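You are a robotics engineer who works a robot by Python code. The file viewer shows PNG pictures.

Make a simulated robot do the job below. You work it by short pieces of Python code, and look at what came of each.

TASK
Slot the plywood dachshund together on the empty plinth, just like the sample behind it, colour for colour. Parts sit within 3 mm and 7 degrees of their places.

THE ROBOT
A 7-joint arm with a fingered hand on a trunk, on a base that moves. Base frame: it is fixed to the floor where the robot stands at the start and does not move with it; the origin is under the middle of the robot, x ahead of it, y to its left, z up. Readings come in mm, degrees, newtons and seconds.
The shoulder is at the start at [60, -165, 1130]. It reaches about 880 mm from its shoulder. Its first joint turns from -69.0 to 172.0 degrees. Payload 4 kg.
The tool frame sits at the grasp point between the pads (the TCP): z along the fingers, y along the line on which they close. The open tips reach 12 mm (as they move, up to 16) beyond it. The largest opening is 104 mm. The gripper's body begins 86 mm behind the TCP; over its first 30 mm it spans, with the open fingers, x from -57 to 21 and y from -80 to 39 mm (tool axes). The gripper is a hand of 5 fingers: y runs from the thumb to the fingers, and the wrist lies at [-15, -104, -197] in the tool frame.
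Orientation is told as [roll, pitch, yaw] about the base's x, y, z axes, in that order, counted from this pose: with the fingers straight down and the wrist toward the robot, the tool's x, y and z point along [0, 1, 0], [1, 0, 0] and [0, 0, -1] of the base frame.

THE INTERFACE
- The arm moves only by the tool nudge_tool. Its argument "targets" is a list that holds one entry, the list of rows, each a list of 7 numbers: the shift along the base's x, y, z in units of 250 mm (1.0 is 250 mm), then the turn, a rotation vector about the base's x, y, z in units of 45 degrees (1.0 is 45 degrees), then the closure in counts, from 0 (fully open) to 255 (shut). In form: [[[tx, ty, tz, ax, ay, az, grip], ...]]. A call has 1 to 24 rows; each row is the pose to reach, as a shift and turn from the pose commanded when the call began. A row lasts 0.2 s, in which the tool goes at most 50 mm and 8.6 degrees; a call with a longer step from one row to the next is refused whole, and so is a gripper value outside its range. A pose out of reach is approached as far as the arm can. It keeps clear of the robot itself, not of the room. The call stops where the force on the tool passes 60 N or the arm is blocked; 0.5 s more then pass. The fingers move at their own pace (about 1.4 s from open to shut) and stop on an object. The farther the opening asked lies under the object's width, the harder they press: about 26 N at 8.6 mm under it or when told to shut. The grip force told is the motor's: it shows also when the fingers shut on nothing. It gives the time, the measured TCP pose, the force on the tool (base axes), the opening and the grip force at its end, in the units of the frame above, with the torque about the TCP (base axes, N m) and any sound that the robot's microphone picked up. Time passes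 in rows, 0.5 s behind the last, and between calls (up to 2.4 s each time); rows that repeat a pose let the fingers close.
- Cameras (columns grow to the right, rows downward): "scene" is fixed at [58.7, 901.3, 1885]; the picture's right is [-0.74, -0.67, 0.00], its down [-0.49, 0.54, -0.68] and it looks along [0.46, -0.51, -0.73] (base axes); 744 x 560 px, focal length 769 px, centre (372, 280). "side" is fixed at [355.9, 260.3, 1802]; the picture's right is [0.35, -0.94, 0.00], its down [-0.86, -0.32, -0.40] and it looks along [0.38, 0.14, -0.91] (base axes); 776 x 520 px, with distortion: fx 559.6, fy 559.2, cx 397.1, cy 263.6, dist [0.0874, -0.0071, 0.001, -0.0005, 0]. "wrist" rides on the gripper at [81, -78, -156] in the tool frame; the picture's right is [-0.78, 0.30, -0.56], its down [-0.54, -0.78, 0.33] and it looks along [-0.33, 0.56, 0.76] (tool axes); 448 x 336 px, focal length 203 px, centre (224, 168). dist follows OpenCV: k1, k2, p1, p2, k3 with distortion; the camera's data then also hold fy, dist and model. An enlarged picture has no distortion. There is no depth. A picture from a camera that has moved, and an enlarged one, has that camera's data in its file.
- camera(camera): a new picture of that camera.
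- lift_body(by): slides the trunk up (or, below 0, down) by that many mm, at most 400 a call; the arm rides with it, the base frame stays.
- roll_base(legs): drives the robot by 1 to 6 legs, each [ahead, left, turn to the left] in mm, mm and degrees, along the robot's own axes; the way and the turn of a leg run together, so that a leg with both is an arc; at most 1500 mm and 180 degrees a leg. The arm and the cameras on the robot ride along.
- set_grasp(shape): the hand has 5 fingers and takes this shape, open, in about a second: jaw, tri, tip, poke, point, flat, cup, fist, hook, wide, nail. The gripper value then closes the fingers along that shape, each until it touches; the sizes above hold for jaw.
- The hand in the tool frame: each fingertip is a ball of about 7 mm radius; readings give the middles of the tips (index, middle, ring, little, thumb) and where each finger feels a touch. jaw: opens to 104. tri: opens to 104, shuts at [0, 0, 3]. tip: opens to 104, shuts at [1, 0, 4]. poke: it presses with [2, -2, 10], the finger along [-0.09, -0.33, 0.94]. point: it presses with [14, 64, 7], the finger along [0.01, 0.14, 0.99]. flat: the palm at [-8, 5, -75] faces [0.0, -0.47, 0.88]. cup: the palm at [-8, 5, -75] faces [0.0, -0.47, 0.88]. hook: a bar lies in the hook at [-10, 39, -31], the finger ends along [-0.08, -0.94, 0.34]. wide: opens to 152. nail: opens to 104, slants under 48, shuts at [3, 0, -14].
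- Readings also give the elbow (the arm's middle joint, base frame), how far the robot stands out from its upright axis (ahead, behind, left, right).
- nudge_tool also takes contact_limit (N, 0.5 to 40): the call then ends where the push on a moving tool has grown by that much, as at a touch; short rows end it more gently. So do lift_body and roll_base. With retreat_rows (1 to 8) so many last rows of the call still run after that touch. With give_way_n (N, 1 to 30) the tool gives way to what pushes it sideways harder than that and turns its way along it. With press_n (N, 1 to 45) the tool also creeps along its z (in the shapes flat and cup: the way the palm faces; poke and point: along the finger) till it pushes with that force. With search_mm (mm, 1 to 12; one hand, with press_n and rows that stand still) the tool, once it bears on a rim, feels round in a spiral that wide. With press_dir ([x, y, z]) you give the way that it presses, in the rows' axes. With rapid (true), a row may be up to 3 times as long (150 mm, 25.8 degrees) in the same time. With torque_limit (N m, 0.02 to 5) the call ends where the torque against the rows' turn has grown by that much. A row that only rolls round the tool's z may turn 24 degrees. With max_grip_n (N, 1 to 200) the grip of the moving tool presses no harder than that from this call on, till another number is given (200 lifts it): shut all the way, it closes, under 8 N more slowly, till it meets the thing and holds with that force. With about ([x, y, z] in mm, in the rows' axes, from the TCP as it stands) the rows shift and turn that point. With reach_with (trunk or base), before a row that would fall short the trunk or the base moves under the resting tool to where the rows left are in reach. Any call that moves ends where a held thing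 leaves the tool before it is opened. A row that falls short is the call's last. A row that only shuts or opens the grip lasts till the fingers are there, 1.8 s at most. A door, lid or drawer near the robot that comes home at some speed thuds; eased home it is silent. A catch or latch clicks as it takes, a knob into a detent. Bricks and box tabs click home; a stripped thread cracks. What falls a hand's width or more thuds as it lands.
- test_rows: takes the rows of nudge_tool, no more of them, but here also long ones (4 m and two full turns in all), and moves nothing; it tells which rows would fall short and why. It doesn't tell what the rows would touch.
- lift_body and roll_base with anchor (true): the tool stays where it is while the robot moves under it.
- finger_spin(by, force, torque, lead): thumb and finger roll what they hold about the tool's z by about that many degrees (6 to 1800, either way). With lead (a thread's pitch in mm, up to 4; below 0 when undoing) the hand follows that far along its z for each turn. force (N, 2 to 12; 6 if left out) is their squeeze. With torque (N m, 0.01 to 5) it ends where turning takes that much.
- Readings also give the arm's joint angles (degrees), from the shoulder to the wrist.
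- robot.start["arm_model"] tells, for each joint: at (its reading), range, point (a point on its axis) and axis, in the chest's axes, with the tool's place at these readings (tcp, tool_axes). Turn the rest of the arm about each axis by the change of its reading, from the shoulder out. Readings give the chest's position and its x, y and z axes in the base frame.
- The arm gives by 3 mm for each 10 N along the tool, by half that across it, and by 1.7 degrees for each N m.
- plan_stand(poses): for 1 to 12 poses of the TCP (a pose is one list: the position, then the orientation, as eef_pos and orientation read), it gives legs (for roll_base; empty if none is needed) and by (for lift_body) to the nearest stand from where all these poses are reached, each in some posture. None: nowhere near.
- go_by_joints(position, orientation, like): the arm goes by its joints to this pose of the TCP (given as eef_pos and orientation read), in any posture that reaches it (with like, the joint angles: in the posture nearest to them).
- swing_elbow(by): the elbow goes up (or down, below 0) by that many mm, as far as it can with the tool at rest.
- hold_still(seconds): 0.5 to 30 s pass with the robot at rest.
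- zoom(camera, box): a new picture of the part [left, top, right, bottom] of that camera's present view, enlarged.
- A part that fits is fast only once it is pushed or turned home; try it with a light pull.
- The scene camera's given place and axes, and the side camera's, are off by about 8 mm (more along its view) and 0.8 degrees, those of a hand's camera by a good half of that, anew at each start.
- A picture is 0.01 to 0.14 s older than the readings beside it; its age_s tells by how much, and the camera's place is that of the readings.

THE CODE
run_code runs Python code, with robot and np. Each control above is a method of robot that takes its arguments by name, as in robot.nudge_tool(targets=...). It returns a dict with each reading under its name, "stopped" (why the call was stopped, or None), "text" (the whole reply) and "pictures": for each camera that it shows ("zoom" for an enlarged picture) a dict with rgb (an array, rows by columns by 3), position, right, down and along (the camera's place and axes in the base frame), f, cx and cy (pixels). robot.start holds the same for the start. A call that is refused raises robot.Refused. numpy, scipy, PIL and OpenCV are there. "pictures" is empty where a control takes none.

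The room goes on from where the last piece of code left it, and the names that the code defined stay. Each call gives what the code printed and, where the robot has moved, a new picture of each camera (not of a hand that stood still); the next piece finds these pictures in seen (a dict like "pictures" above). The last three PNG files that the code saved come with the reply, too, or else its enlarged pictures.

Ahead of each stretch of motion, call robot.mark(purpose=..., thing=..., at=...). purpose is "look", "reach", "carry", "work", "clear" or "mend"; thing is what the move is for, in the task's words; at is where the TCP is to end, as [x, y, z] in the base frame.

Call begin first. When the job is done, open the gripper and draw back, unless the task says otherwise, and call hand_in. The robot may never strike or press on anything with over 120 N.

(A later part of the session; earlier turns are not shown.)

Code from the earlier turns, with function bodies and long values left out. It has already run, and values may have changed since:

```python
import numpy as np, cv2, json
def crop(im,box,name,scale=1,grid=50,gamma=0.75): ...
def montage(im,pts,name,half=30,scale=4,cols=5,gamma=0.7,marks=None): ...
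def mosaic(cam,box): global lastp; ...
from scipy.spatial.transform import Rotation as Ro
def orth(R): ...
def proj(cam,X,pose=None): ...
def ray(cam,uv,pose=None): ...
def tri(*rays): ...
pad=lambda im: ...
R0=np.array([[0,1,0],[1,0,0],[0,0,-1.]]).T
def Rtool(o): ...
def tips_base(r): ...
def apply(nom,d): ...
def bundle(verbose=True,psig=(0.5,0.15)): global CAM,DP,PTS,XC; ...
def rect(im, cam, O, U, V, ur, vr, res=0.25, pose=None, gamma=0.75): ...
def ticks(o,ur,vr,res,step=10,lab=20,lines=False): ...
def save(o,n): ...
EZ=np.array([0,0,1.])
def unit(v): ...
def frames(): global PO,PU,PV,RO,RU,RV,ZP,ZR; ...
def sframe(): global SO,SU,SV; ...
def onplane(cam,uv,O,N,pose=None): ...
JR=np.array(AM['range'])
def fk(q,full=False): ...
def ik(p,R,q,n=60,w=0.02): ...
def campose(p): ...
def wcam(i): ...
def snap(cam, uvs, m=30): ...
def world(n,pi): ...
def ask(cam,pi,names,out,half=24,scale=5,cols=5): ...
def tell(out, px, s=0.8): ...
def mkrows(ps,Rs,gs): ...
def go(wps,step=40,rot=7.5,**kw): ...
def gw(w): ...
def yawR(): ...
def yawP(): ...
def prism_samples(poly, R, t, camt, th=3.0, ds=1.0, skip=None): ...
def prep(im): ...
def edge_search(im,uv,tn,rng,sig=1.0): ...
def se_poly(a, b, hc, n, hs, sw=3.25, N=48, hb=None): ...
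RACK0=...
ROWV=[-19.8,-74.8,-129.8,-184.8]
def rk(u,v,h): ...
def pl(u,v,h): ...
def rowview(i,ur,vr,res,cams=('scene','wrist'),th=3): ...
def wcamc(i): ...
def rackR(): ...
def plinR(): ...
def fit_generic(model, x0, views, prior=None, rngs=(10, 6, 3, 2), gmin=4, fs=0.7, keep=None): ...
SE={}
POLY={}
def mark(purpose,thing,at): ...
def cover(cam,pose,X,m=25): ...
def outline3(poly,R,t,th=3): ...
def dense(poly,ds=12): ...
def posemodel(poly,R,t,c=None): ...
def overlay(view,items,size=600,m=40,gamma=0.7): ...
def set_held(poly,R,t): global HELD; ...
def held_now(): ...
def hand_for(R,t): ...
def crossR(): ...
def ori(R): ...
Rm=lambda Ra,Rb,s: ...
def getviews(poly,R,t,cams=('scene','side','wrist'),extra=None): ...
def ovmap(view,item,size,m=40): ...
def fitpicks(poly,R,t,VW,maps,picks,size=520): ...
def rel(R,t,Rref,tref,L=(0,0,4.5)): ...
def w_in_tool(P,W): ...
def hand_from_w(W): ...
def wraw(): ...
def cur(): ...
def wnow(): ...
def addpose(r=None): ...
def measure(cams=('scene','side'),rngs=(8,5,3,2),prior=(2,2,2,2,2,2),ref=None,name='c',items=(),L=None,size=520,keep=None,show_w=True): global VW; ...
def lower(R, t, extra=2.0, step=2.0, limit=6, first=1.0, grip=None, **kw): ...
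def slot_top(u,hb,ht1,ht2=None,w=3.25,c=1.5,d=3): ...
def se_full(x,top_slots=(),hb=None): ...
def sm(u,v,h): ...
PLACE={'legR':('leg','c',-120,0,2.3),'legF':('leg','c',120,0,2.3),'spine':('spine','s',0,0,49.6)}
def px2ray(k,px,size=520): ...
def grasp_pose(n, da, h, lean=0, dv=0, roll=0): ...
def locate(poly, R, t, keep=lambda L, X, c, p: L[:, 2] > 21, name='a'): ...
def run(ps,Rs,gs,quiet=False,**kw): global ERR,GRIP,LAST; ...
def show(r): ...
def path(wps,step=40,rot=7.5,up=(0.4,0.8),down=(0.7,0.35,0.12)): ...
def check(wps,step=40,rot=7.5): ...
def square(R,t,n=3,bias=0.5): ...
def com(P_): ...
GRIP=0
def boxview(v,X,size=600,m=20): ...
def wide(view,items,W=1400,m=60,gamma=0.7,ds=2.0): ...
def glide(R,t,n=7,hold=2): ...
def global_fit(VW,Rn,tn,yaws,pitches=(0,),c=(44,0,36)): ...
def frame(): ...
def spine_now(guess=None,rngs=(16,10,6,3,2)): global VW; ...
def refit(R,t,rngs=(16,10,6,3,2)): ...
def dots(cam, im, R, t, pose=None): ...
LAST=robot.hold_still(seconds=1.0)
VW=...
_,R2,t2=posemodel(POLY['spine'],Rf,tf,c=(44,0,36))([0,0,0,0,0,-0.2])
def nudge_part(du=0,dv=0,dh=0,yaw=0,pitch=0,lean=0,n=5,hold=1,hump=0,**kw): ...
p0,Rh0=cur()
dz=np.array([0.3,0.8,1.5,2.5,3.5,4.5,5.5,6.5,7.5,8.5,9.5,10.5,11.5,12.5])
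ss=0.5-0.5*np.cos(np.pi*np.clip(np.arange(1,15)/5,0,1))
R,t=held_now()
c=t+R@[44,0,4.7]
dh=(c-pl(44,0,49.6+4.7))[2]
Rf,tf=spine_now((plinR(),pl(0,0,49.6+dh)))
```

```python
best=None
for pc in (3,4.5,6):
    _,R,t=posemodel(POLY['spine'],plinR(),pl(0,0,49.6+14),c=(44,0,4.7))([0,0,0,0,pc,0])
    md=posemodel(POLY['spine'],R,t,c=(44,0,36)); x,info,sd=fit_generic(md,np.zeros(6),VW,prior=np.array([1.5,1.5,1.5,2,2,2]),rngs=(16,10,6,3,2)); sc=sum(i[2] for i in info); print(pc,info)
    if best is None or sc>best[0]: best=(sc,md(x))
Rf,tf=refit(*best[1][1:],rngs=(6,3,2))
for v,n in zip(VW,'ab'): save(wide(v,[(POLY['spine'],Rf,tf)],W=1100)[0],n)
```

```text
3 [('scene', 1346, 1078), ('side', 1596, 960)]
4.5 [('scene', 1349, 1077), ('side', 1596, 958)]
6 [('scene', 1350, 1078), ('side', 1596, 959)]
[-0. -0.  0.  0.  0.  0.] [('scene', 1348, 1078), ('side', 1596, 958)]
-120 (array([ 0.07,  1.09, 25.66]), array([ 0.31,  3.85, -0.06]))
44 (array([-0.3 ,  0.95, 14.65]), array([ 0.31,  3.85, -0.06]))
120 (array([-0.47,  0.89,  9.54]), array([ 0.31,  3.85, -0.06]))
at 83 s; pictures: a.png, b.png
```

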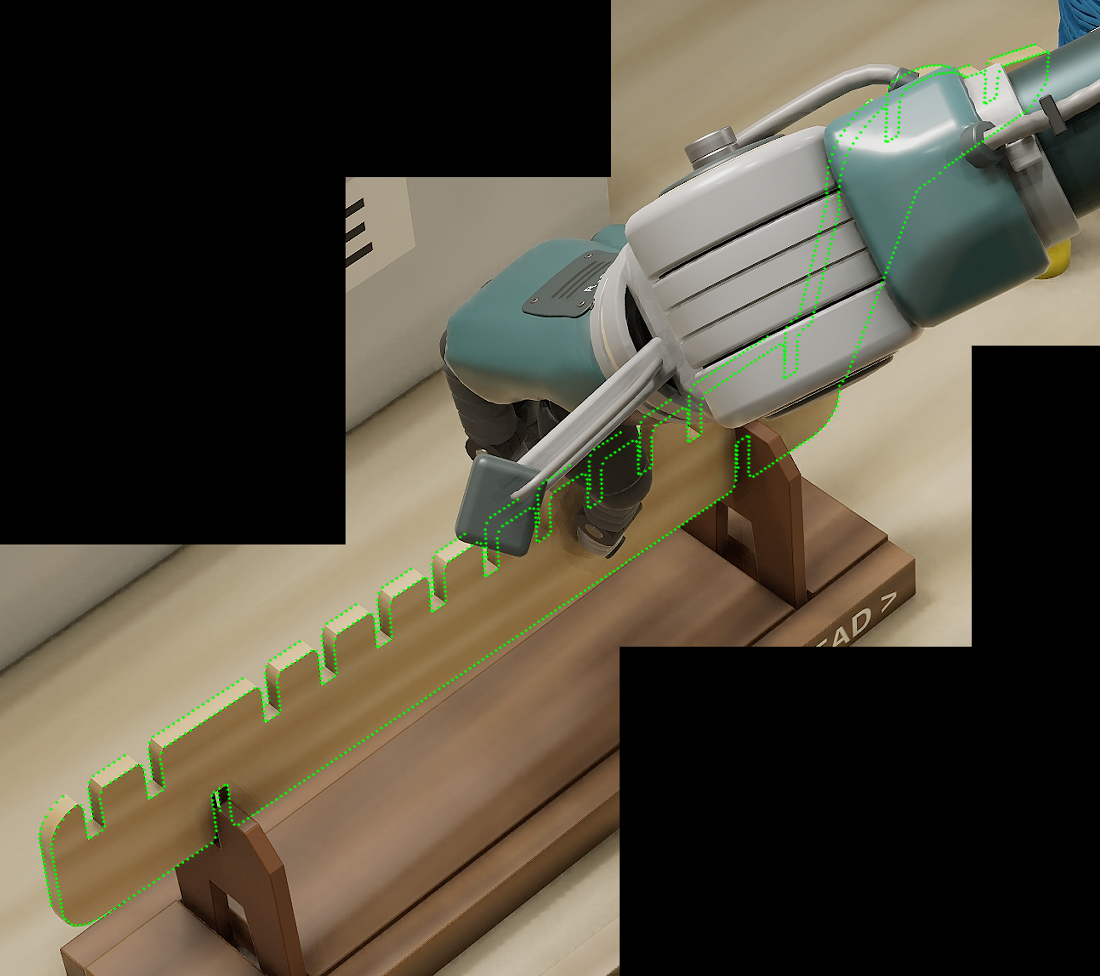

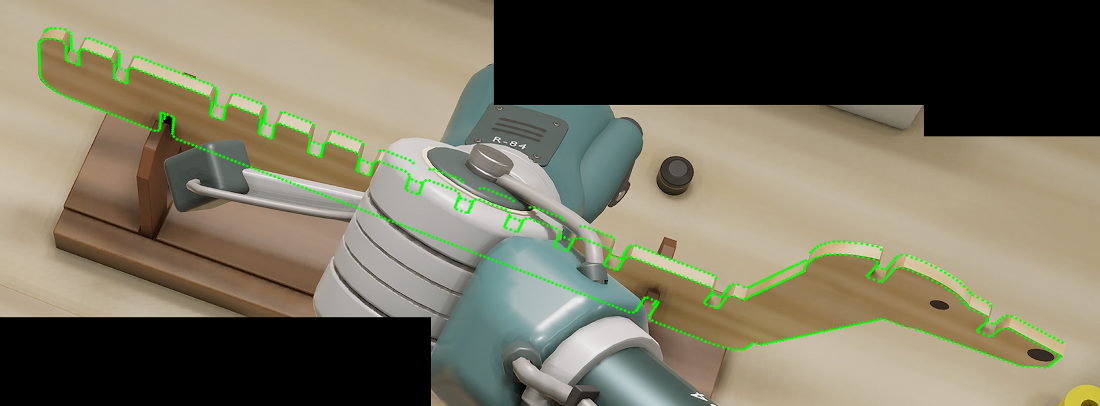

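```python
p0,Rh0=cur(); mark('carry','spine',p0-15*EZ)
dz=np.r_[0.7,np.arange(2,17.1,1.5)]; ss=np.clip(dz/9,0,1)
run([p0-EZ*d for d in dz],[Ro.from_rotvec(np.radians(-3.3*s)*PV).as_matrix()@Rh0 for s in ss],[255]*len(dz),contact_limit=6)
Rf,tf=spine_now((plinR(),pl(0,0,49.6)))
save(wide(VW[0],[(POLY['spine'],Rf,tf)],W=1000)[0],'a')
```

```text
pos [788.2, 295.3, 887.8] ori [-11.1, -3.6, -0.7] F [-0.7, 0.9, 4.4] T [0.0, 0.06, 0.05] w 0.0 gf 9.9 stop 
    ['touch: [[9.9, 1.1, 4.2], [-8.2, 1.3, 3.2], -, -, [0.9, -4.3, 4.8]]']
  off aim [-1.55  0.82  3.01] off command [ 0.53 -0.69  1.32]
[ 1.46  0.28  0.52  0.5  -0.19 -0.24] [('scene', 1450, 1122), ('side', 1599, 913)]
-120 (array([ 1.57,  1.23, -0.02]), array([ 0.5 , -0.19, -0.24]))
44 (array([1.57, 0.55, 0.52]), array([ 0.5 , -0.19, -0.24]))
120 (array([1.56, 0.24, 0.76]), array([ 0.5 , -0.19, -0.24]))
at 86 s; pictures: scene, wrist, side, a.png
```

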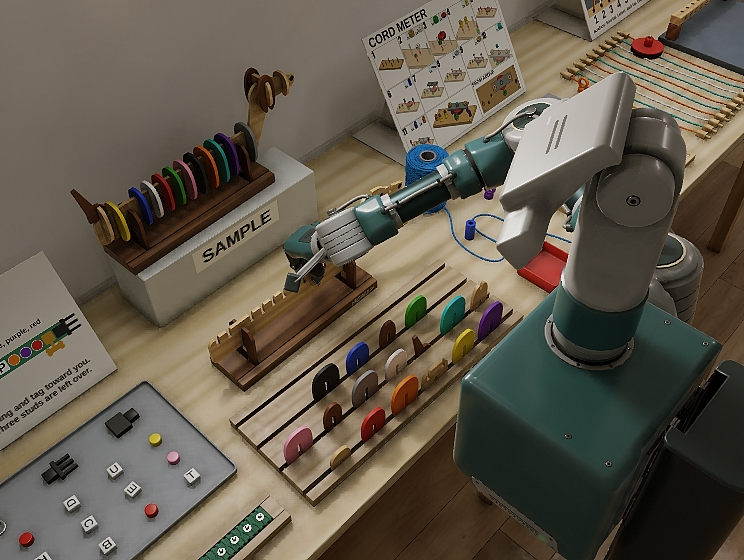

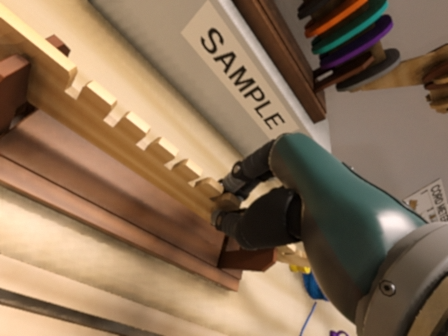

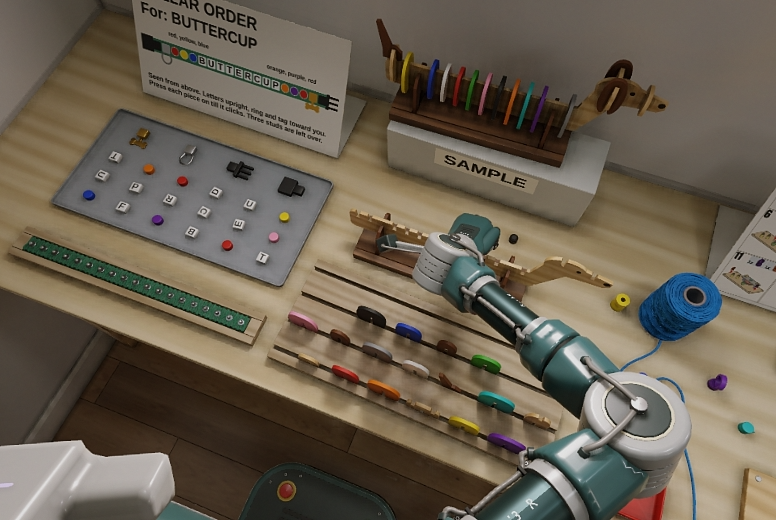

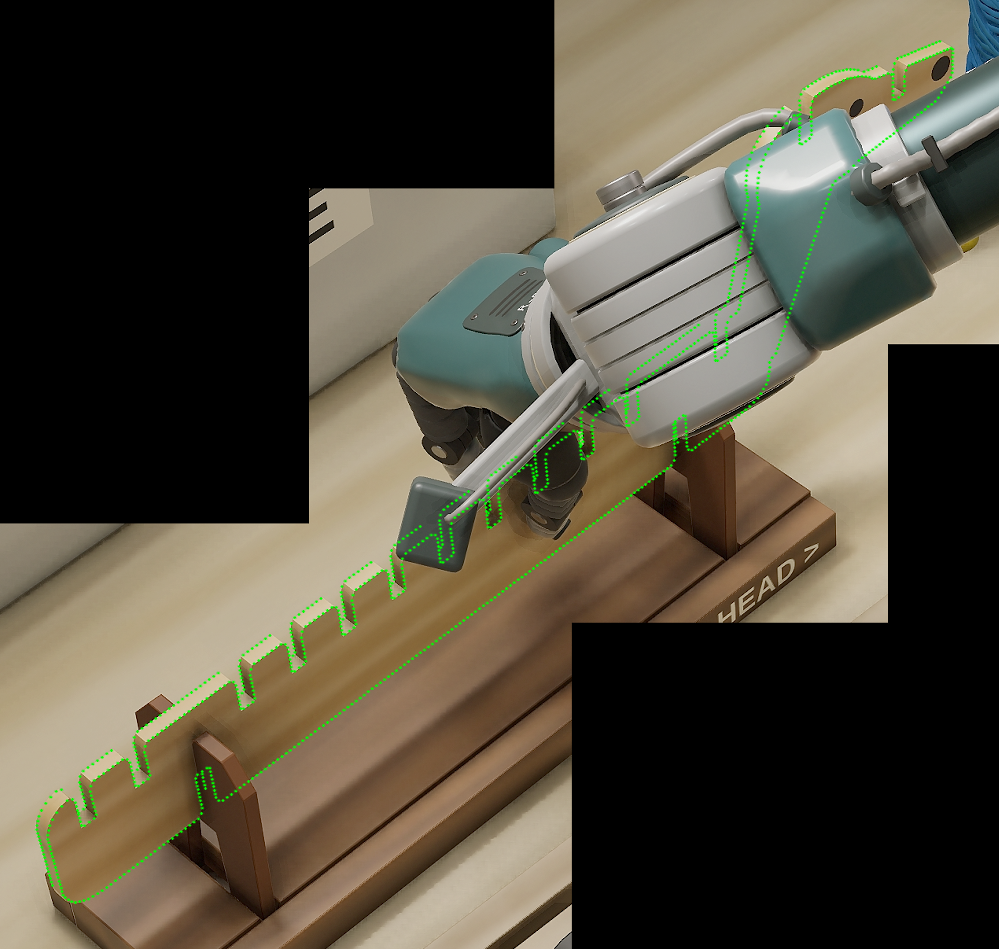

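```python
p0,Rh0=cur(); mark('clear','spine',p0+60*EZ)
run([p0-0.5*PU+0.3*EZ,p0-1.0*PU+0.8*EZ,p0-1.0*PU+0.8*EZ],[Rh0]*3,[255,255,gw(22)],quiet=True)
def top(n): return POLY[n][:,1].max()
def goto_part(n,depth=7.5,lean=5,da=0,roll=0,rise=50,h=None,via=(),w=22):
    pg,Rg=grasp_pose(n,da,top(n)-depth if h is None else h,lean=lean,roll=roll)
    mark('reach',NAME.get(n,n+' rib'),pg)
    p0,Rh0=cur(); zt=max(p0[2]+rise,rk(0,0,150)[2]); a=np.r_[p0[:2],p0[2]+rise*0.75]
    zh=rk(0,0,118)[2]
    wps=[(a,Rh0,None)]+list(via)+[(np.r_[(0.72*p0+0.28*pg)[:2],zt],Rm(Rh0,Rg,0.25),gw(w)),(np.r_[(0.1*p0+0.9*pg)[:2],zh+18],Rm(Rh0,Rg,0.93),None),(np.r_[pg[:2],max(zh-10,pg[2]+22)],Rg,None),(pg+1.0*EZ,Rg,None)]
    ps,Rs,gs=path(wps,step=42,down=(0.7,0.45,0.25,0.1))
    t=robot.test_rows(targets=[mkrows(ps,Rs,gs)[:24]])['text']; print(len(ps),t.split('\n')[0])
    if 'every row is in reach' not in t: return None
    run(ps,Rs,gs); return pg,Rg
NAME={'hip':'plywood hip piece','tail':'tail','bar':'ear bar','muzzle':'muzzle','earA':'far ear','earB':'near ear'}
def see_part(n,pg,Rg,name='a'):
    u0,row=RACK0[n]; R,t=rackR(),rk(u0,ROWV[row],0)
    wp=wnow(); vw=(cover('wrist',wp,np.vstack(outline3(dense(POLY[n][POLY[n][:,1]>20]),R,t)),m=40),'wrist',wp)
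    md=posemodel(POLY[n],R,t); x,info,sd=fit_generic(md,np.zeros(6),[vw],prior=np.array([1.5,1.5,1.5,.15,.15,.15]),keep=lambda L,X,c,p:L[:,2]>22)
    _,Rf,tf=md(x); e=cur()[0]-(tf-t)-pg
    print('seen off',x[:3],info,'hand off the grasp (u,v,h)',R.T@e)
    if name: save(overlay(vw,[(POLY[n],Rf,tf)],500,m=60),name)
    return e,Rf,tf
G=goto_part('yellow')
E=see_part('yellow',*G)
def fit_rest(n,R,t,prior=(1.5,1.5,2,2,2,1.5),rngs=(10,6,3,2),name=None,keep=None):
    vs=getviews(POLY[n],R,t,('scene','side')); md=posemodel(POLY[n],R,t); x,info,sd=fit_generic(md,np.zeros(6),vs,prior=np.array(prior),rngs=rngs,keep=keep)
    print(n,'rest',x,info)
    if name: save(np.hstack([overlay(v,[md(x)],450) for v in vs]),name)
    return md(x)[1:]
SPN=fit_rest('spine',plinR(),pl(0.5,0.5,49.6),prior=(1.5,1.5,1,1,.5,.5))
for u in (-120,120,245): print(u,rel(*SPN,plinR(),pl(0,0,49.6),L=(u,0,60 if u<200 else 120)))
```

```text
13 would fall short: row 9, 10, 11 (row 9: joint 4 at its end (1 is at the shoulder); short by 36.0 mm and 1.0 degrees; another posture of the arm reaches the last pose; with reach_with the robot looks for a place from which the rows are in reach)
Traceback (most recent call last):
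  File "code69", line 25, in <module>
    E=see_part('yellow',*G)
TypeError: Value after * must be an iterable, not NoneType
at 88 s; pictures: scene, wrist, side
```

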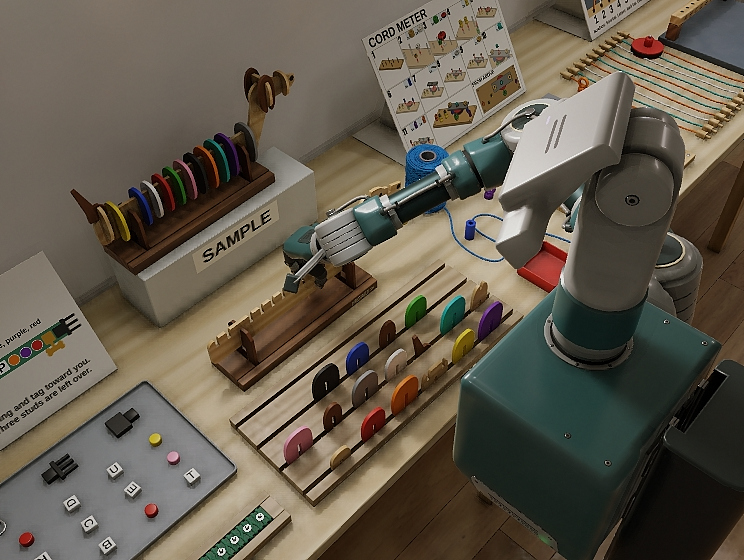

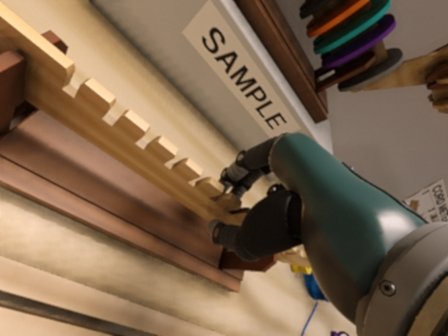

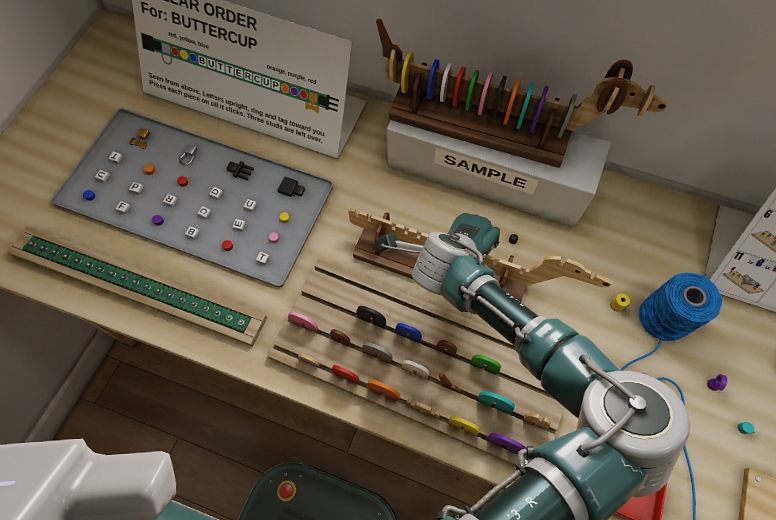

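```python
ch=np.array(LAST['chest position']); Rch=orth(np.array(LAST['chest axes']).T); print(ch,Rch,LAST['joint angles'])
qn=np.array(LAST['joint angles']); print(ch+Rch@fk(qn)[0],cur()[0])
def Rplace(lean=5,roll=0): return Ro.from_rotvec(np.radians(yawP()+90)*EZ).as_matrix()@Ro.from_euler('xy',[roll,-lean],degrees=True).as_matrix()@R0
tests=[]
for n in ('yellow','purple','bar','orange','hip','red','muzzle','pink'):
    pg,Rg=grasp_pose(n,0,top(n)-7.5,lean=5); tests+=[(n,pg,Rg),(n+' up',np.r_[pg[:2],rk(0,0,150)[2]],Rg)]
tests+=[('hip pl',pl(-168,0,120),Rplace()),('yel pl',pl(-144,0,120),Rplace()),('pink pl',pl(0,0,120),Rplace()),('grey pl',pl(144,-14,120),Rplace(5,30)),('grey pl-',pl(144,-14,120),Rplace(5,-30)),('muz pl',pl(245,0,185),Rplace()),('muz hov',pl(245,0,235),Rplace()),('bar',pl(193,0,200),Rplace()),('ear',pl(193,18,210),Rtool([0,-5,0])),('tail',pl(-180,0,160),Rtool([0,-5,0]))]
for n,p,R in tests:
    out=''
    for up in (0,50,80,110):
        q,e=ik(Rch.T@(p-ch-up*EZ),Rch.T@R,qn); out+=' | j4 %3.0f m %3.0f e %3.0f'%(q[3],np.min(np.minimum(q-JR[:,0],JR[:,1]-q)),e)
    print('%-10s'%n,out)
```

```text
[ 177.3  440.7 1247.9] [[ 1.    0.01  0.  ]
 [-0.01  1.   -0.  ]
 [-0.    0.    1.  ]] [80.8, 38.8, -107.0, 95.8, 34.0, -63.3, 76.5]
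[787.02 295.8  886.23] [789.05 297.48 885.76]
yellow      | j4 142 m   2 e   0 | j4 135 m   9 e   0 | j4 130 m  14 e   0 | j4 125 m  19 e   0
yellow up   | j4 144 m   0 e  68 | j4 144 m   0 e  13 | j4 141 m   3 e   0 | j4 137 m   7 e   0
purple      | j4 138 m   6 e   0 | j4 132 m  12 e   0 | j4 127 m  17 e   0 | j4 122 m  22 e   0
purple up   | j4 144 m   0 e  10 | j4 140 m   4 e   0 | j4 136 m   8 e   0 | j4 132 m  12 e   0
bar         | j4 141 m   3 e   0 | j4 133 m  11 e   0 | j4 128 m  16 e   0 | j4 122 m  22 e   0
bar up      | j4 144 m   0 e  81 | j4 144 m   0 e  27 | j4 143 m   1 e   0 | j4 138 m   6 e   0
orange      | j4 143 m   1 e   0 | j4 135 m   9 e   0 | j4 131 m  13 e   0 | j4 126 m  18 e   0
orange up   | j4 144 m   0 e  49 | j4 144 m   0 e   5 | j4 141 m   3 e   0 | j4 136 m   8 e   0
hip         | j4 126 m  18 e   0 | j4 120 m  24 e   0 | j4 116 m  28 e   0 | j4 111 m  33 e   0
hip up      | j4 134 m  10 e   0 | j4 129 m  15 e   0 | j4 126 m  18 e   0 | j4 123 m  21 e   0
red         | j4 135 m   9 e   0 | j4 128 m  16 e   0 | j4 124 m  20 e   0 | j4 119 m  25 e   0
red up      | j4 144 m   0 e   0 | j4 139 m   5 e   0 | j4 135 m   9 e   0 | j4 131 m  13 e   0
muzzle      | j4 124 m  10 e   0 | j4 117 m  18 e   0 | j4 112 m  22 e   0 | j4 107 m  27 e   0
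muzzle up   | j4 134 m   9 e   0 | j4 130 m   6 e   0 | j4 126 m   7 e   0 | j4 123 m  11 e   0
pink        | j4 116 m  14 e   0 | j4 111 m  18 e   0 | j4 107 m  22 e   0 | j4 102 m  26 e   0
pink up     | j4 122 m  15 e   0 | j4 119 m  13 e   0 | j4 116 m  15 e   0 | j4 112 m  17 e   0
hip pl      | j4  58 m  39 e   0 | j4  52 m  36 e   0 | j4  47 m  34 e   0 | j4  41 m  31 e   0
yel pl      | j4  59 m  42 e   0 | j4  54 m  39 e   0 | j4  49 m  37 e   0 | j4  43 m  34 e   0
pink pl     | j4  62 m  46 e   0 | j4  56 m  48 e   0 | j4  52 m  37 e   0 | j4  46 m  39 e   0
grey pl     | j4   2 m   0 e  37 | j4   2 m   0 e  50 | j4   2 m   0 e  59 | j4   2 m   0 e  69
grey pl-    | j4  85 m  35 e   0 | j4  80 m  37 e   0 | j4  76 m  40 e   0 | j4  71 m  44 e   0
muz pl      | j4  35 m  20 e   0 | j4  29 m  22 e   0 | j4  21 m  19 e   0 | j4  12 m  10 e   3
muz hov     | j4  38 m  18 e   0 | j4  35 m  20 e   0 | j4  32 m  22 e   0 | j4  27 m  22 e   0
bar         | j4  48 m  26 e   0 | j4  45 m  28 e   0 | j4  42 m  29 e   0 | j4  37 m  30 e   0
ear         | j4  96 m  48 e   0 | j4  94 m  50 e   0 | j4  92 m  52 e   0 | j4  90 m  54 e   0
tail        | j4  88 m  37 e   0 | j4  84 m  37 e   0 | j4  82 m  36 e   0 | j4  78 m  35 e   0
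at 88 s; pictures: none, as the robot has not moved
```

```python
p0,Rh0=cur(); mark('clear','spine',p0+90*EZ)
LAST=robot.lift_body(by=90); show(LAST); ERR=np.zeros(3)
def goto_part(n,depth=7.5,lean=5,da=0,roll=0,rise=40,h=None,w=22,zt=None):
    pg,Rg=grasp_pose(n,da,top(n)-depth if h is None else h,lean=lean,roll=roll)
    mark('reach',NAME.get(n,n+' rib'),pg)
    p0,Rh0=cur(); zt=p0[2]+rise if zt is None else zt
    zh=rk(0,0,112)[2]
    wps=[(p0+rise*0.7*EZ,Rh0,None)] if rise>0 else []
    wps+=[(np.r_[(0.72*p0+0.28*pg)[:2],zt],Rm(Rh0,Rg,0.28),gw(w)),(np.r_[(0.12*p0+0.88*pg)[:2],zh+16],Rm(Rh0,Rg,0.93),None),(np.r_[pg[:2],max(zh-12,pg[2]+20)],Rg,None),(pg+1.0*EZ,Rg,None)]
    ps,Rs,gs=path(wps,step=42,down=(0.7,0.45,0.25,0.1))
    t=robot.test_rows(targets=[mkrows(ps,Rs,gs)[:24]])['text']; print(len(ps),t.split('\n')[0])
    assert 'every row is in reach' in t
    run(ps,Rs,gs); return pg,Rg
G=goto_part('yellow',rise=0,zt=cur()[0][2]-8)
E=see_part('yellow',*G)
def fit_rest(n,R,t,prior=(1.5,1.5,2,2,2,1.5),rngs=(10,6,3,2),name=None,keep=None):
    vs=getviews(POLY[n],R,t,('scene','side')); md=posemodel(POLY[n],R,t); x,info,sd=fit_generic(md,np.zeros(6),vs,prior=np.array(prior),rngs=rngs,keep=keep)
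    print(n,'rest',x,info)
    if name: save(np.hstack([overlay(v,[md(x)],450) for v in vs]),name)
    return md(x)[1:]
SPN=fit_rest('spine',plinR(),pl(0.5,0.5,49.6),prior=(1.5,1.5,1,1,.5,.5))
for u in (-120,120,245): print(u,rel(*SPN,plinR(),pl(0,0,49.6),L=(u,0,60 if u<200 else 120)))
```

```text
pos [788.1, 296.6, 974.9] ori [-11.2, -3.3, -0.6] F [0.5, 0.2, -0.4] T [0.0, 0.01, -0.05] w 21.6 gf 0.1 stop 
12 every row is in reach
pos [511.4, 209.4, 876.6] ori [-0.4, -5.0, -2.5] F [0.0, 0.0, -0.1] T [-0.02, 0.0, -0.01] w 21.6 gf 0.0 stop 
  off aim [ 0.8  -0.54  1.15] off command [ 0.8  -0.54  1.15]
seen off [-0.85 -1.06 -0.2 ] [('wrist', 211, 123)] hand off the grasp (u,v,h) [1.33 1.9  2.35]
spine rest [-0.82  0.1  -0.04  0.5  -0.2  -0.12] [('scene', 1926, 1685), ('side', 1906, 1286)]
-120 (array([-0.31,  0.87, -0.47]), array([ 0.5 , -0.2 , -0.12]))
120 (array([-0.31,  0.36,  0.38]), array([ 0.5 , -0.2 , -0.12]))
245 (array([-0.53, -0.42,  0.82]), array([ 0.5 , -0.2 , -0.12]))
at 92 s; pictures: scene, wrist, side, a.png
```

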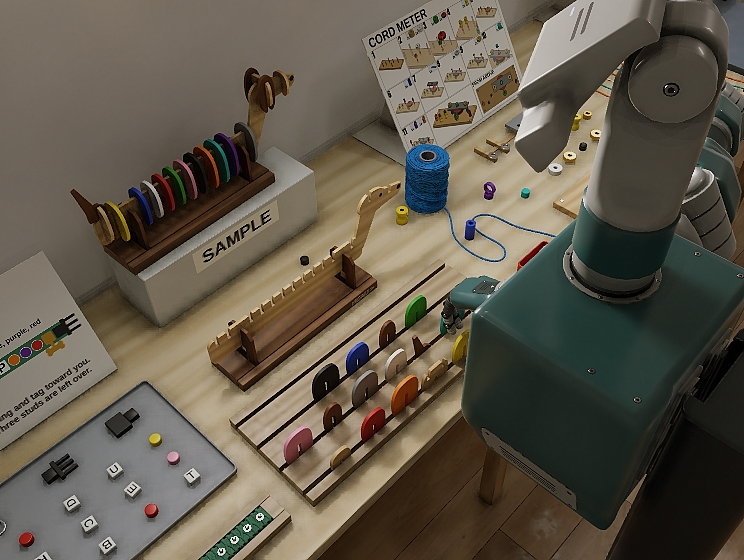

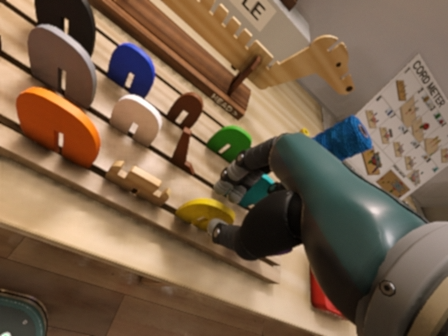

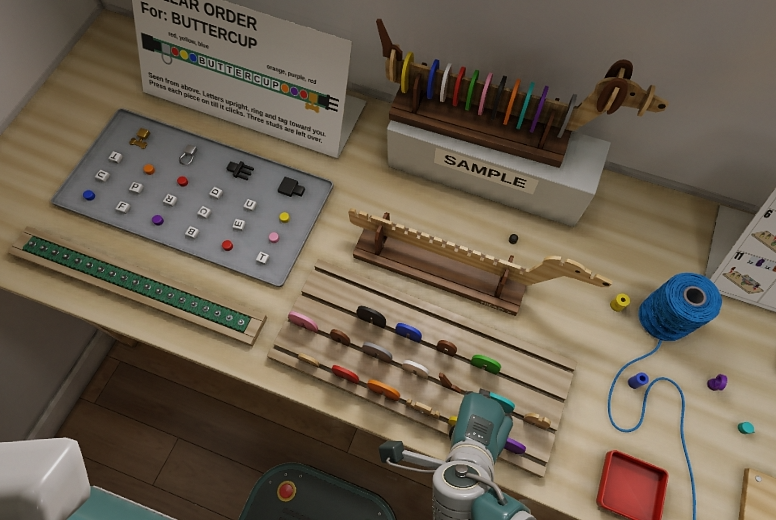

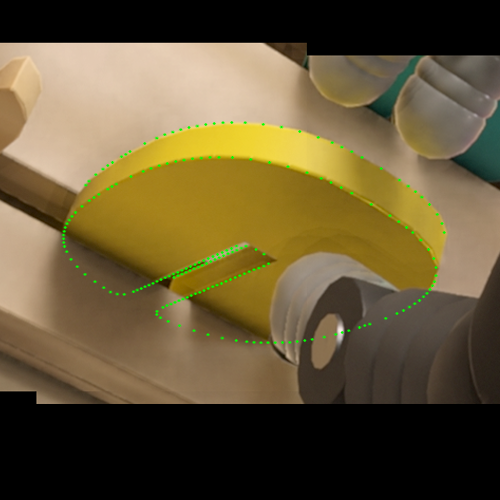

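```python
XR=np.array([[0,1,0],[-1,0,0],[0,0,1.]]).T
def home(n,d=0):
    pn,o,u,v,h=PLACE[n]; Rs,ts=SPN
    return (Rs@XR if o=='c' else Rs), ts+Rs@np.array([u,v,h-49.6+d])
def take(n,E,force=12,gain=0.7,dv=1.5):
    e,Rf,tf=E; p0,Rh0=cur(); d=-(e-dv*RV); d=np.where(np.abs(d)<0.7,0,d)*gain; p1=p0+d
    run([p1,p1],[Rh0,Rh0],[gw(15),255],max_grip_n=force)
    u0,row=RACK0[n]; R,t=rackR(),rk(u0,ROWV[row],0)
    set_held(POLY[n],Rf,tf); print(LAST['fingertips'],'grip point on part',HELD['R'].T@(np.array([0,0,3.])-HELD['t']))
def carry(n,d,lift=None,zc=None):
    p0,Rh0=cur(); pt,Rt=hand_for(*home(n,d))
    mark('carry',NAME.get(n,n+' rib'),hand_for(*home(n,0))[0])
    z1=p0[2]+(92 if lift is None else lift); zc=max(pt[2]+10,z1+8) if zc is None else zc
    f=lambda s,z: np.r_[(p0+(pt-p0)*s)[:2],z]
    wps=[(p0+22*EZ,Rh0,255),(f(0.04,z1-8),Rm(Rh0,Rt,0.06),None),(f(0.45,zc),Rm(Rh0,Rt,0.55),None),(f(0.93,pt[2]+9),Rm(Rh0,Rt,0.98),None),(pt,Rt,None)]
    ps,Rs,gs=path(wps,step=40,up=(0.25,0.6),down=(0.7,0.45,0.25,0.1))
    t=robot.test_rows(targets=[mkrows(ps,Rs,gs)[:24]])['text']; print(len(ps),t.split('\n')[0])
    assert 'every row is in reach' in t
    run(ps,Rs,gs); print(LAST['fingertips'])
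def look(n,rngs=(14,8,5,3,2),prior=(2,2,2,4,4,4),name='c',cams=('scene','side'),size=480):
    global VW
    R,t=held_now(); poly=POLY[n]; VW=getviews(poly,R,t,('scene','side','wrist'))
    gp=HELD['R'].T@(np.array([0,0,3.])-HELD['t']); gp[1]=0
    md=posemodel(poly,R,t,c=gp); x,info,sd=fit_generic(md,np.zeros(6),[v for v in VW if v[1] in cams],prior=np.array(prior),rngs=rngs); print('fit',x,info)
    _,Rf,tf=md(x); set_held(poly,Rf,tf)
    print('mouth',*rel(Rf,tf,*home(n),L=(0,0,5)),'slot top',rel(Rf,tf,*home(n),L=(0,0,poly[-2,1] if n!='tail' else 16.5))[0])
    if name: save(np.hstack([overlay(v,[(poly,Rf,tf)],size) for v in VW]),name)
    return Rf,tf
take('yellow',E)
carry('yellow',70)
Rf,tf=look('yellow')
```

```text
pos [511.4, 211.9, 875.8] ori [-0.4, -5.0, -2.5] F [0.7, -0.2, -0.5] T [-0.04, 0.02, -0.02] w 2.7 gf 12.4 stop 
    ['touch: [[9.7, 1.0, 3.3], [-9.5, 0.5, 3.0], -, -, [-0.3, -5.4, 2.9]]']
  off aim [ 0.89 -0.51 -0.38] off command [ 1.7  -1.04  0.77]
[[9.1, 6.1, 4.5], [-9.0, 6.5, 4.4], [-25.2, -7.0, -56.2], [-37.1, -7.7, -62.3], [-0.2, -11.2, 2.5]] grip point on part [ 0.9   2.76 73.28]
19 every row is in reach
pos [790.5, 490.1, 988.0] ori [-0.5, -4.7, 89.1] F [-0.4, -0.9, -0.7] T [-0.03, 0.03, 0.0] w 2.1 gf 12.2 stop 
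    ['touch: [[7.7, 0.9, 4.2], [-8.9, 2.3, 2.8], -, -, [0.1, -3.9, 2.4]]']
  off aim [-0.29  2.01  1.77] off command [1.41 0.96 2.54]
[[8.2, 6.2, 3.7], [-9.3, 7.1, 2.6], [-24.2, -4.7, -65.2], [-36.7, -4.2, -70.9], [0.4, -8.9, 3.3]]
fit [ 1.5   0.74 -1.23  0.69  0.03  1.28] [('scene', 285, 225), ('side', 293, 251)]
mouth [ 0.68  3.56 70.54] [0.72 0.39 1.31] slot top [ 0.99  3.01 70.54]
at 98 s; pictures: scene, wrist, side, c.png
```

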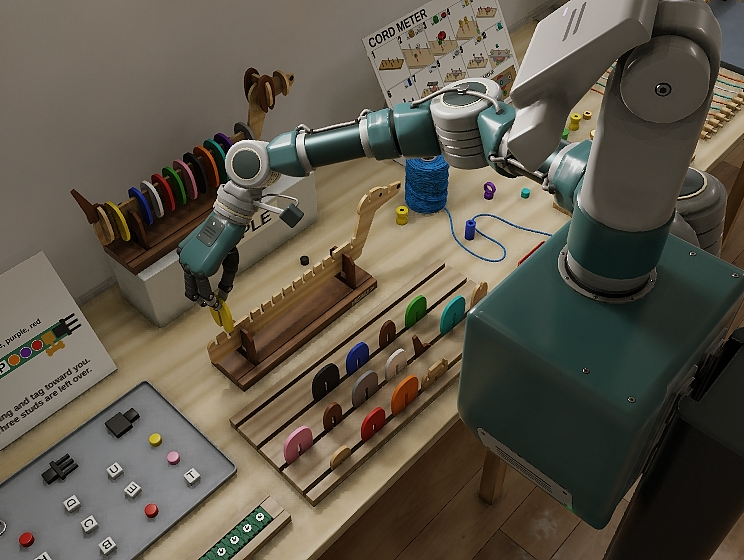

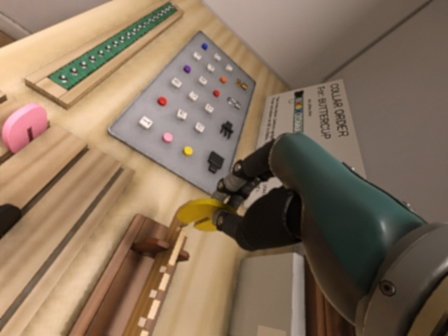

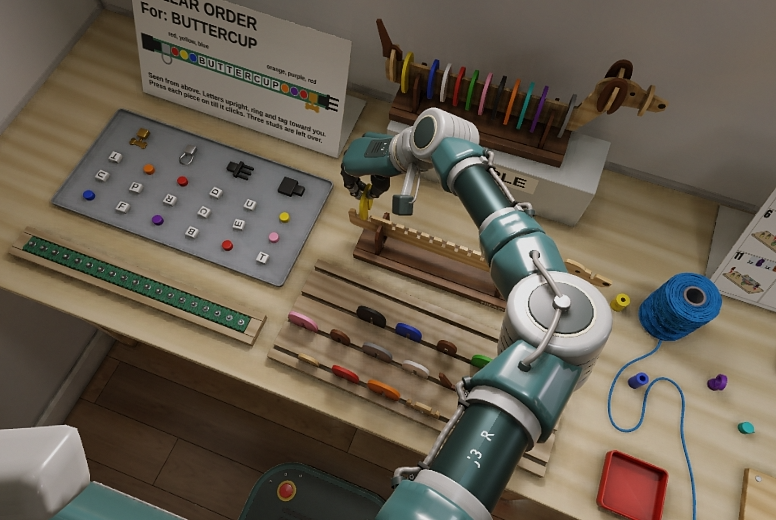

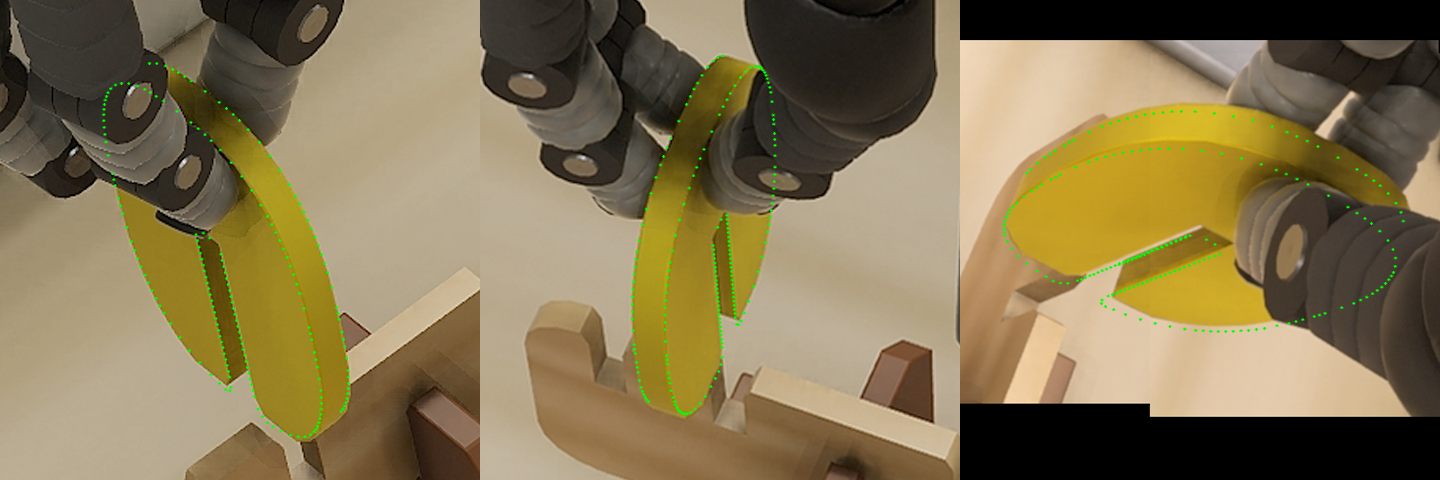

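```python
out=[]
for (im,c,pose),s in zip(VW,(3,-3,-3)):
    ur,vr=(-15,15),(-2,22)
    out.append(ticks(rect(im,c,tf+Rf[:,1]*s,Rf[:,0],Rf[:,2],ur,vr,0.07,pose),ur,vr,0.07,step=2,lab=4,lines=True))
save(np.hstack(out),'a')
maps=[ovmap(v,(POLY['yellow'],Rf,tf),480) for v in VW]
p,Rh=cur()
for n,a,b in [('idxPIP',(137,101),(527,86)),('idxDIP',(187,174),(578,165)),('thIP',(314,21),(780,179))]:
    X,e=tri(px2ray(0,a,480),px2ray(1,b,480)); print(n,Rh.T@(X-p),np.round(e,1),'in part',Rf.T@(X-tf))
t_,d_=px2ray(0,(75,160),480); X=t_+d_*((p+Rh@[-1.5,0,0]-t_)@Rh[:,0])/(d_@Rh[:,0]); print('midDIP',Rh.T@(X-p),Rf.T@(X-tf))
print(Rf.T@(tips_base(LAST)-tf).T)
```

```text
idxPIP [ 18.41  20.77 -32.43] [0.1 0.1] in part [-18.95  20.46 111.22]
idxDIP [16.88 12.39 -8.72] [0. 0.] in part [-17.33  13.85  86.97]
thIP [  9.25 -20.76 -15.5 ] [0. 0.] in part [-10.34 -19.84  91.31]
midDIP [-1.5  21.24 -4.72] [ 1.23 22.65 83.79]
[[ -8.97   8.53  22.66  35.12  -1.44]
 [  7.24   7.73  -9.25  -9.4   -7.99]
 [ 72.32  73.6  140.46 146.27  71.67]]
at 98 s; pictures: a.png
```

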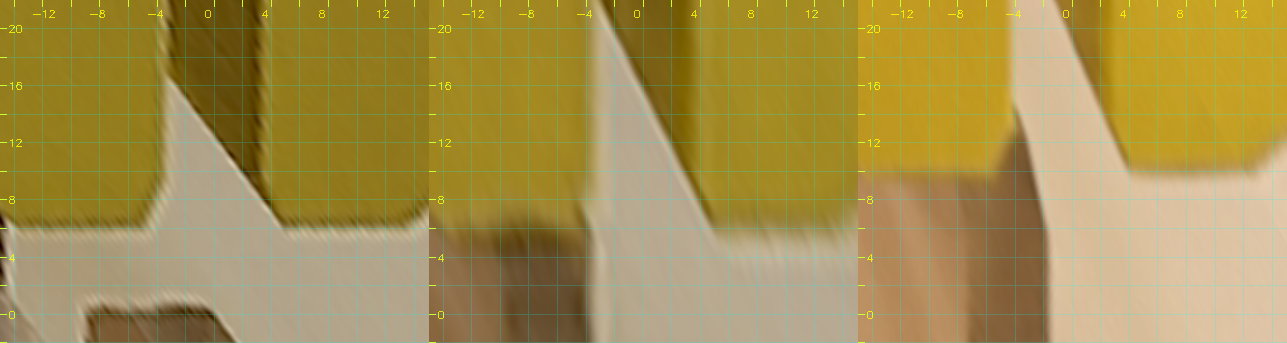

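```python
def se_full(x,top_slots=(),floor=5.3):
    a,top_,n,hs,bot=x[2],x[3],x[4],x[5],x[6]; hc=(top_+bot)/2; b=(top_-bot)/2
    t0=-np.arcsin(min(0.999,(hc-floor)/b)**(n/2)); th_=np.linspace(t0,np.pi-t0,56)
    pts=[(a*np.sign(np.cos(t))*abs(np.cos(t))**(2/n),hc+b*np.sign(np.sin(t))*abs(np.sin(t))**(2/n)) for t in th_]
    pts=[p for p in pts if p[1]>hc or abs(p[0])>5]
    for u,hb in top_slots:
        up=[p for p in pts if p[1]>hc]; f=lambda uu: float(np.interp(uu,[p[0] for p in up[::-1]],[p[1] for p in up[::-1]]))
        k=[i for i,p in enumerate(pts) if p[1]>hc and p[0]<u+4.75][0]
        pts=pts[:k]+slot_top(u,hb,f(u+4.75),f(u-4.75))+[p for p in pts[k:] if not(p[1]>hc and p[0]>=u-4.75)]
    return np.array(pts+[(-4.75,floor),(-3.25,floor+3),(-3.25,hs),(3.25,hs),(3.25,floor+3),(4.75,floor)])
HS={'tail':16.5}
for n,x in SE.items():
    x=x.copy(); x[6]=min(x[6],3.0) if n not in('muzzle','bar','hip') else 3.6
    if n in('black','red'): x[3]+=0.8; x[5]+=0.4
    POLY[n]=se_full(x,{'hip':[(0,64.5)],'bar':[(18,40),(-18,40)]}.get(n,())); HS[n]=x[5]
HELD['poly']=POLY['yellow']
def look(n,rngs=(14,8,5,3,2),prior=(2,2,2,4,4,4),name='c',cams=('scene','side'),size=420,keep=None):
    global VW
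    R,t=held_now(); poly=POLY[n]; VW=getviews(poly,R,t,('scene','side','wrist') if name or 'wrist' in cams else cams)
    gp=HELD['R'].T@(np.array([0,0,3.])-HELD['t']); gp[1]=0
    md=posemodel(poly,R,t,c=gp); x,info,sd=fit_generic(md,np.zeros(6),[v for v in VW if v[1] in cams],prior=np.array(prior),rngs=rngs,keep=keep); print('fit',x,info)
    _,Rf,tf=md(x); set_held(poly,Rf,tf)
    m,rot=rel(Rf,tf,*home(n),L=(0,0,5.3)); s=rel(Rf,tf,*home(n),L=(0,0,HS[n]))[0]
    print('mouth',m,'rot',rot,'slot top',s)
    if name: save(np.hstack([overlay(v,[(poly,Rf,tf)],size) for v in VW]),name)
    return dict(R=Rf,t=tf,mouth=m,rot=rot,top=s,q=min(i[2]/max(i[1],1) for i in info),n=sum(i[2] for i in info))
def sink(n,d,gain=0.75,slow=11,limit=2.5,fast=5.0,slowstep=2.5):
    # square the held part over its place and lower it to d above home
    pt,Rt=hand_for(*home(n,d)); p0,Rh0=cur(); D=p0[2]-pt[2]
    gp=HELD['t']*0
    xy=p0[:2]+gain*(pt-p0)[:2]
    dz=[min(1.0,D/3),min(2.5,2*D/3)]
    while dz[-1]<D-1e-6:
        dz.append(min(D,dz[-1]+(slowstep if dz[-1]<slow or D-dz[-1]<5 else fast)))
    ss=[0.65,1]+[1]*(len(dz)-2)
    print('shift',home(n)[0].T@np.r_[xy-p0[:2],0])
    return run([np.r_[p0[:2]+(xy-p0[:2])*s,p0[2]-z] for s,z in zip(ss,dz)],[Rm(Rh0,Rt,s) for s in ss],[GRIP]*len(dz),contact_limit=limit)
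sink('yellow',22)
S=look('yellow',rngs=(8,5,3,2),prior=(2,2,2,2,2,2))
```

```text
shift [-0.54 -2.11 -0.  ]
pos [788.9, 487.3, 937.9] ori [-1.0, -4.2, 87.9] F [-0.1, 0.7, 0.1] T [0.02, 0.02, 0.0] w 2.3 gf 12.4 stop 
    ['touch: [[8.4, 1.3, 3.8], [-9.5, 1.5, 3.6], -, -, [-0.2, -4.1, 2.7]]']
  off aim [-0.9  -1.33 -2.73] off command [ 0.51 -0.37 -0.19]
fit [-0.04  0.87  1.59 -0.41  0.09  1.44] [('scene', 230, 195), ('side', 244, 226)]
mouth [-0.75 -0.18 20.86] rot [-0.35 -0.01  1.39] slot top [-0.76  0.09 20.86]
at 101 s; pictures: scene, wrist, side, c.png
```

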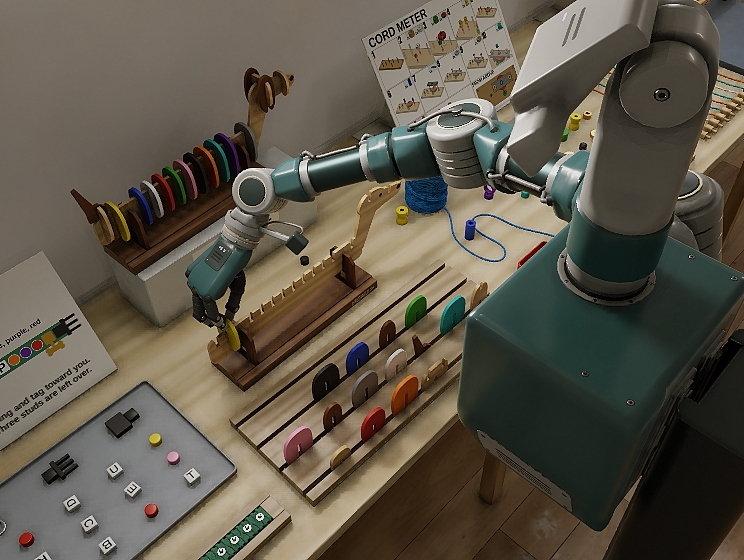

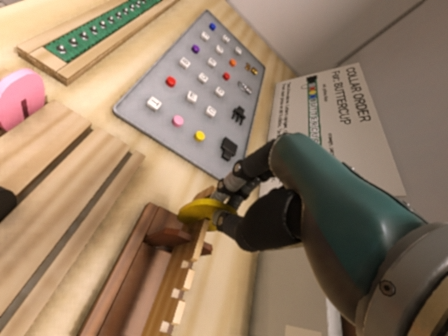

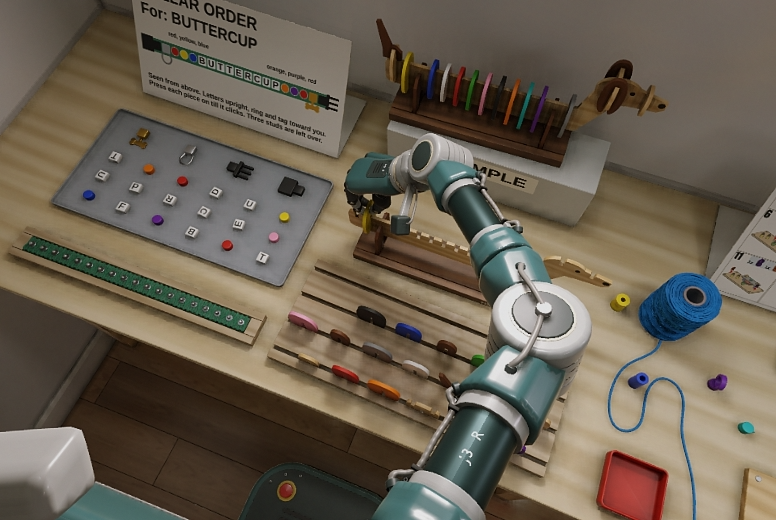

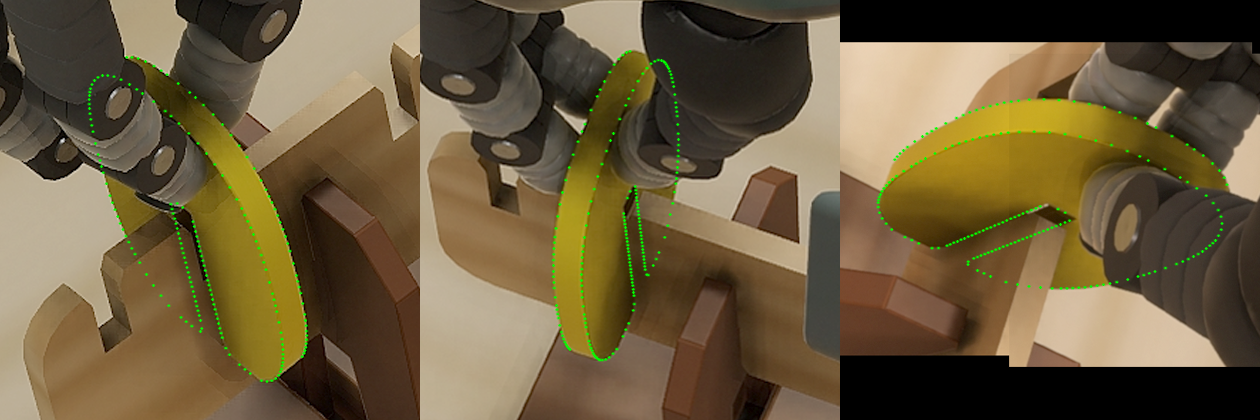

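```python
def finish(n,S,d,limit=3,gain=0.6):
    p0,Rh0=cur(); Rh_=home(n)[0]; D=S['top'][2]-d
    dn=-S['top'][1]; dn=0 if abs(dn)<0.6 else np.sign(dn)*max(0.3,abs(dn)-0.7)
    sh=Rh_[:,1]*dn; dz=np.r_[0.8,np.arange(2.5,D-0.5,2.5),D]; print('shift',dn,'down',D)
    return run([p0+sh-EZ*z for z in dz],[Rh0]*len(dz),[GRIP]*len(dz),contact_limit=limit)
def let_go(n,w=13,shift=0):
    p0,Rh0=cur(); mark('clear',NAME.get(n,n+' rib'),p0+40*EZ)
    p1=p0+home(n)[0][:,1]*shift
    if shift: run([p1,p1],[Rh0]*2,[gw(w)]*2)
    else: run([p0],[Rh0],[gw(w)])
    print(LAST['fingertips'])
finish('yellow',S,4.5)
if not LAST['stopped'] and LAST['force'][2]<2.5:
    let_go('yellow',w=14)
    R_,t_=fit_rest('yellow',*home('yellow',1),prior=(1,1,3,2,2,2),name='c')
```

```text
shift 0 down 16.36
pos [789.9, 488.7, 924.2] ori [-1.0, -4.2, 87.9] F [-0.3, -0.4, -0.3] T [0.0, 0.02, 0.02] w 2.1 gf 12.3 stop 
    ['touch: [[8.7, 0.8, 4.1], [-9.1, 1.9, 3.6], -, -, [-0.6, -3.6, 2.7]]']
  off aim [-0.25  1.27  2.25] off command [0.26 0.9  2.06]
pos [790.4, 487.3, 923.4] ori [-1.0, -4.2, 87.9] F [0.01, -0.06, 0.21] T [0.0, 0.0, 0.01] w 13.3 gf 0.2 stop 
    ['touch: [-, -, -, -, [2.3, -19.2, 11.9]]']
  off aim [ 0.62 -1.39 -0.72] off command [ 0.88 -0.49  1.34]
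[[7.8, 11.0, 4.2], [-8.8, 12.0, 5.0], [-25.0, -5.3, -65.9], [-36.7, -4.2, -70.9], [-0.6, -16.9, 3.3]]
yellow rest [-0.2  -1.61 -0.47  0.3   0.55  0.58] [('scene', 226, 204), ('side', 224, 198)]
at 104 s; pictures: scene, wrist, side, c.png
```

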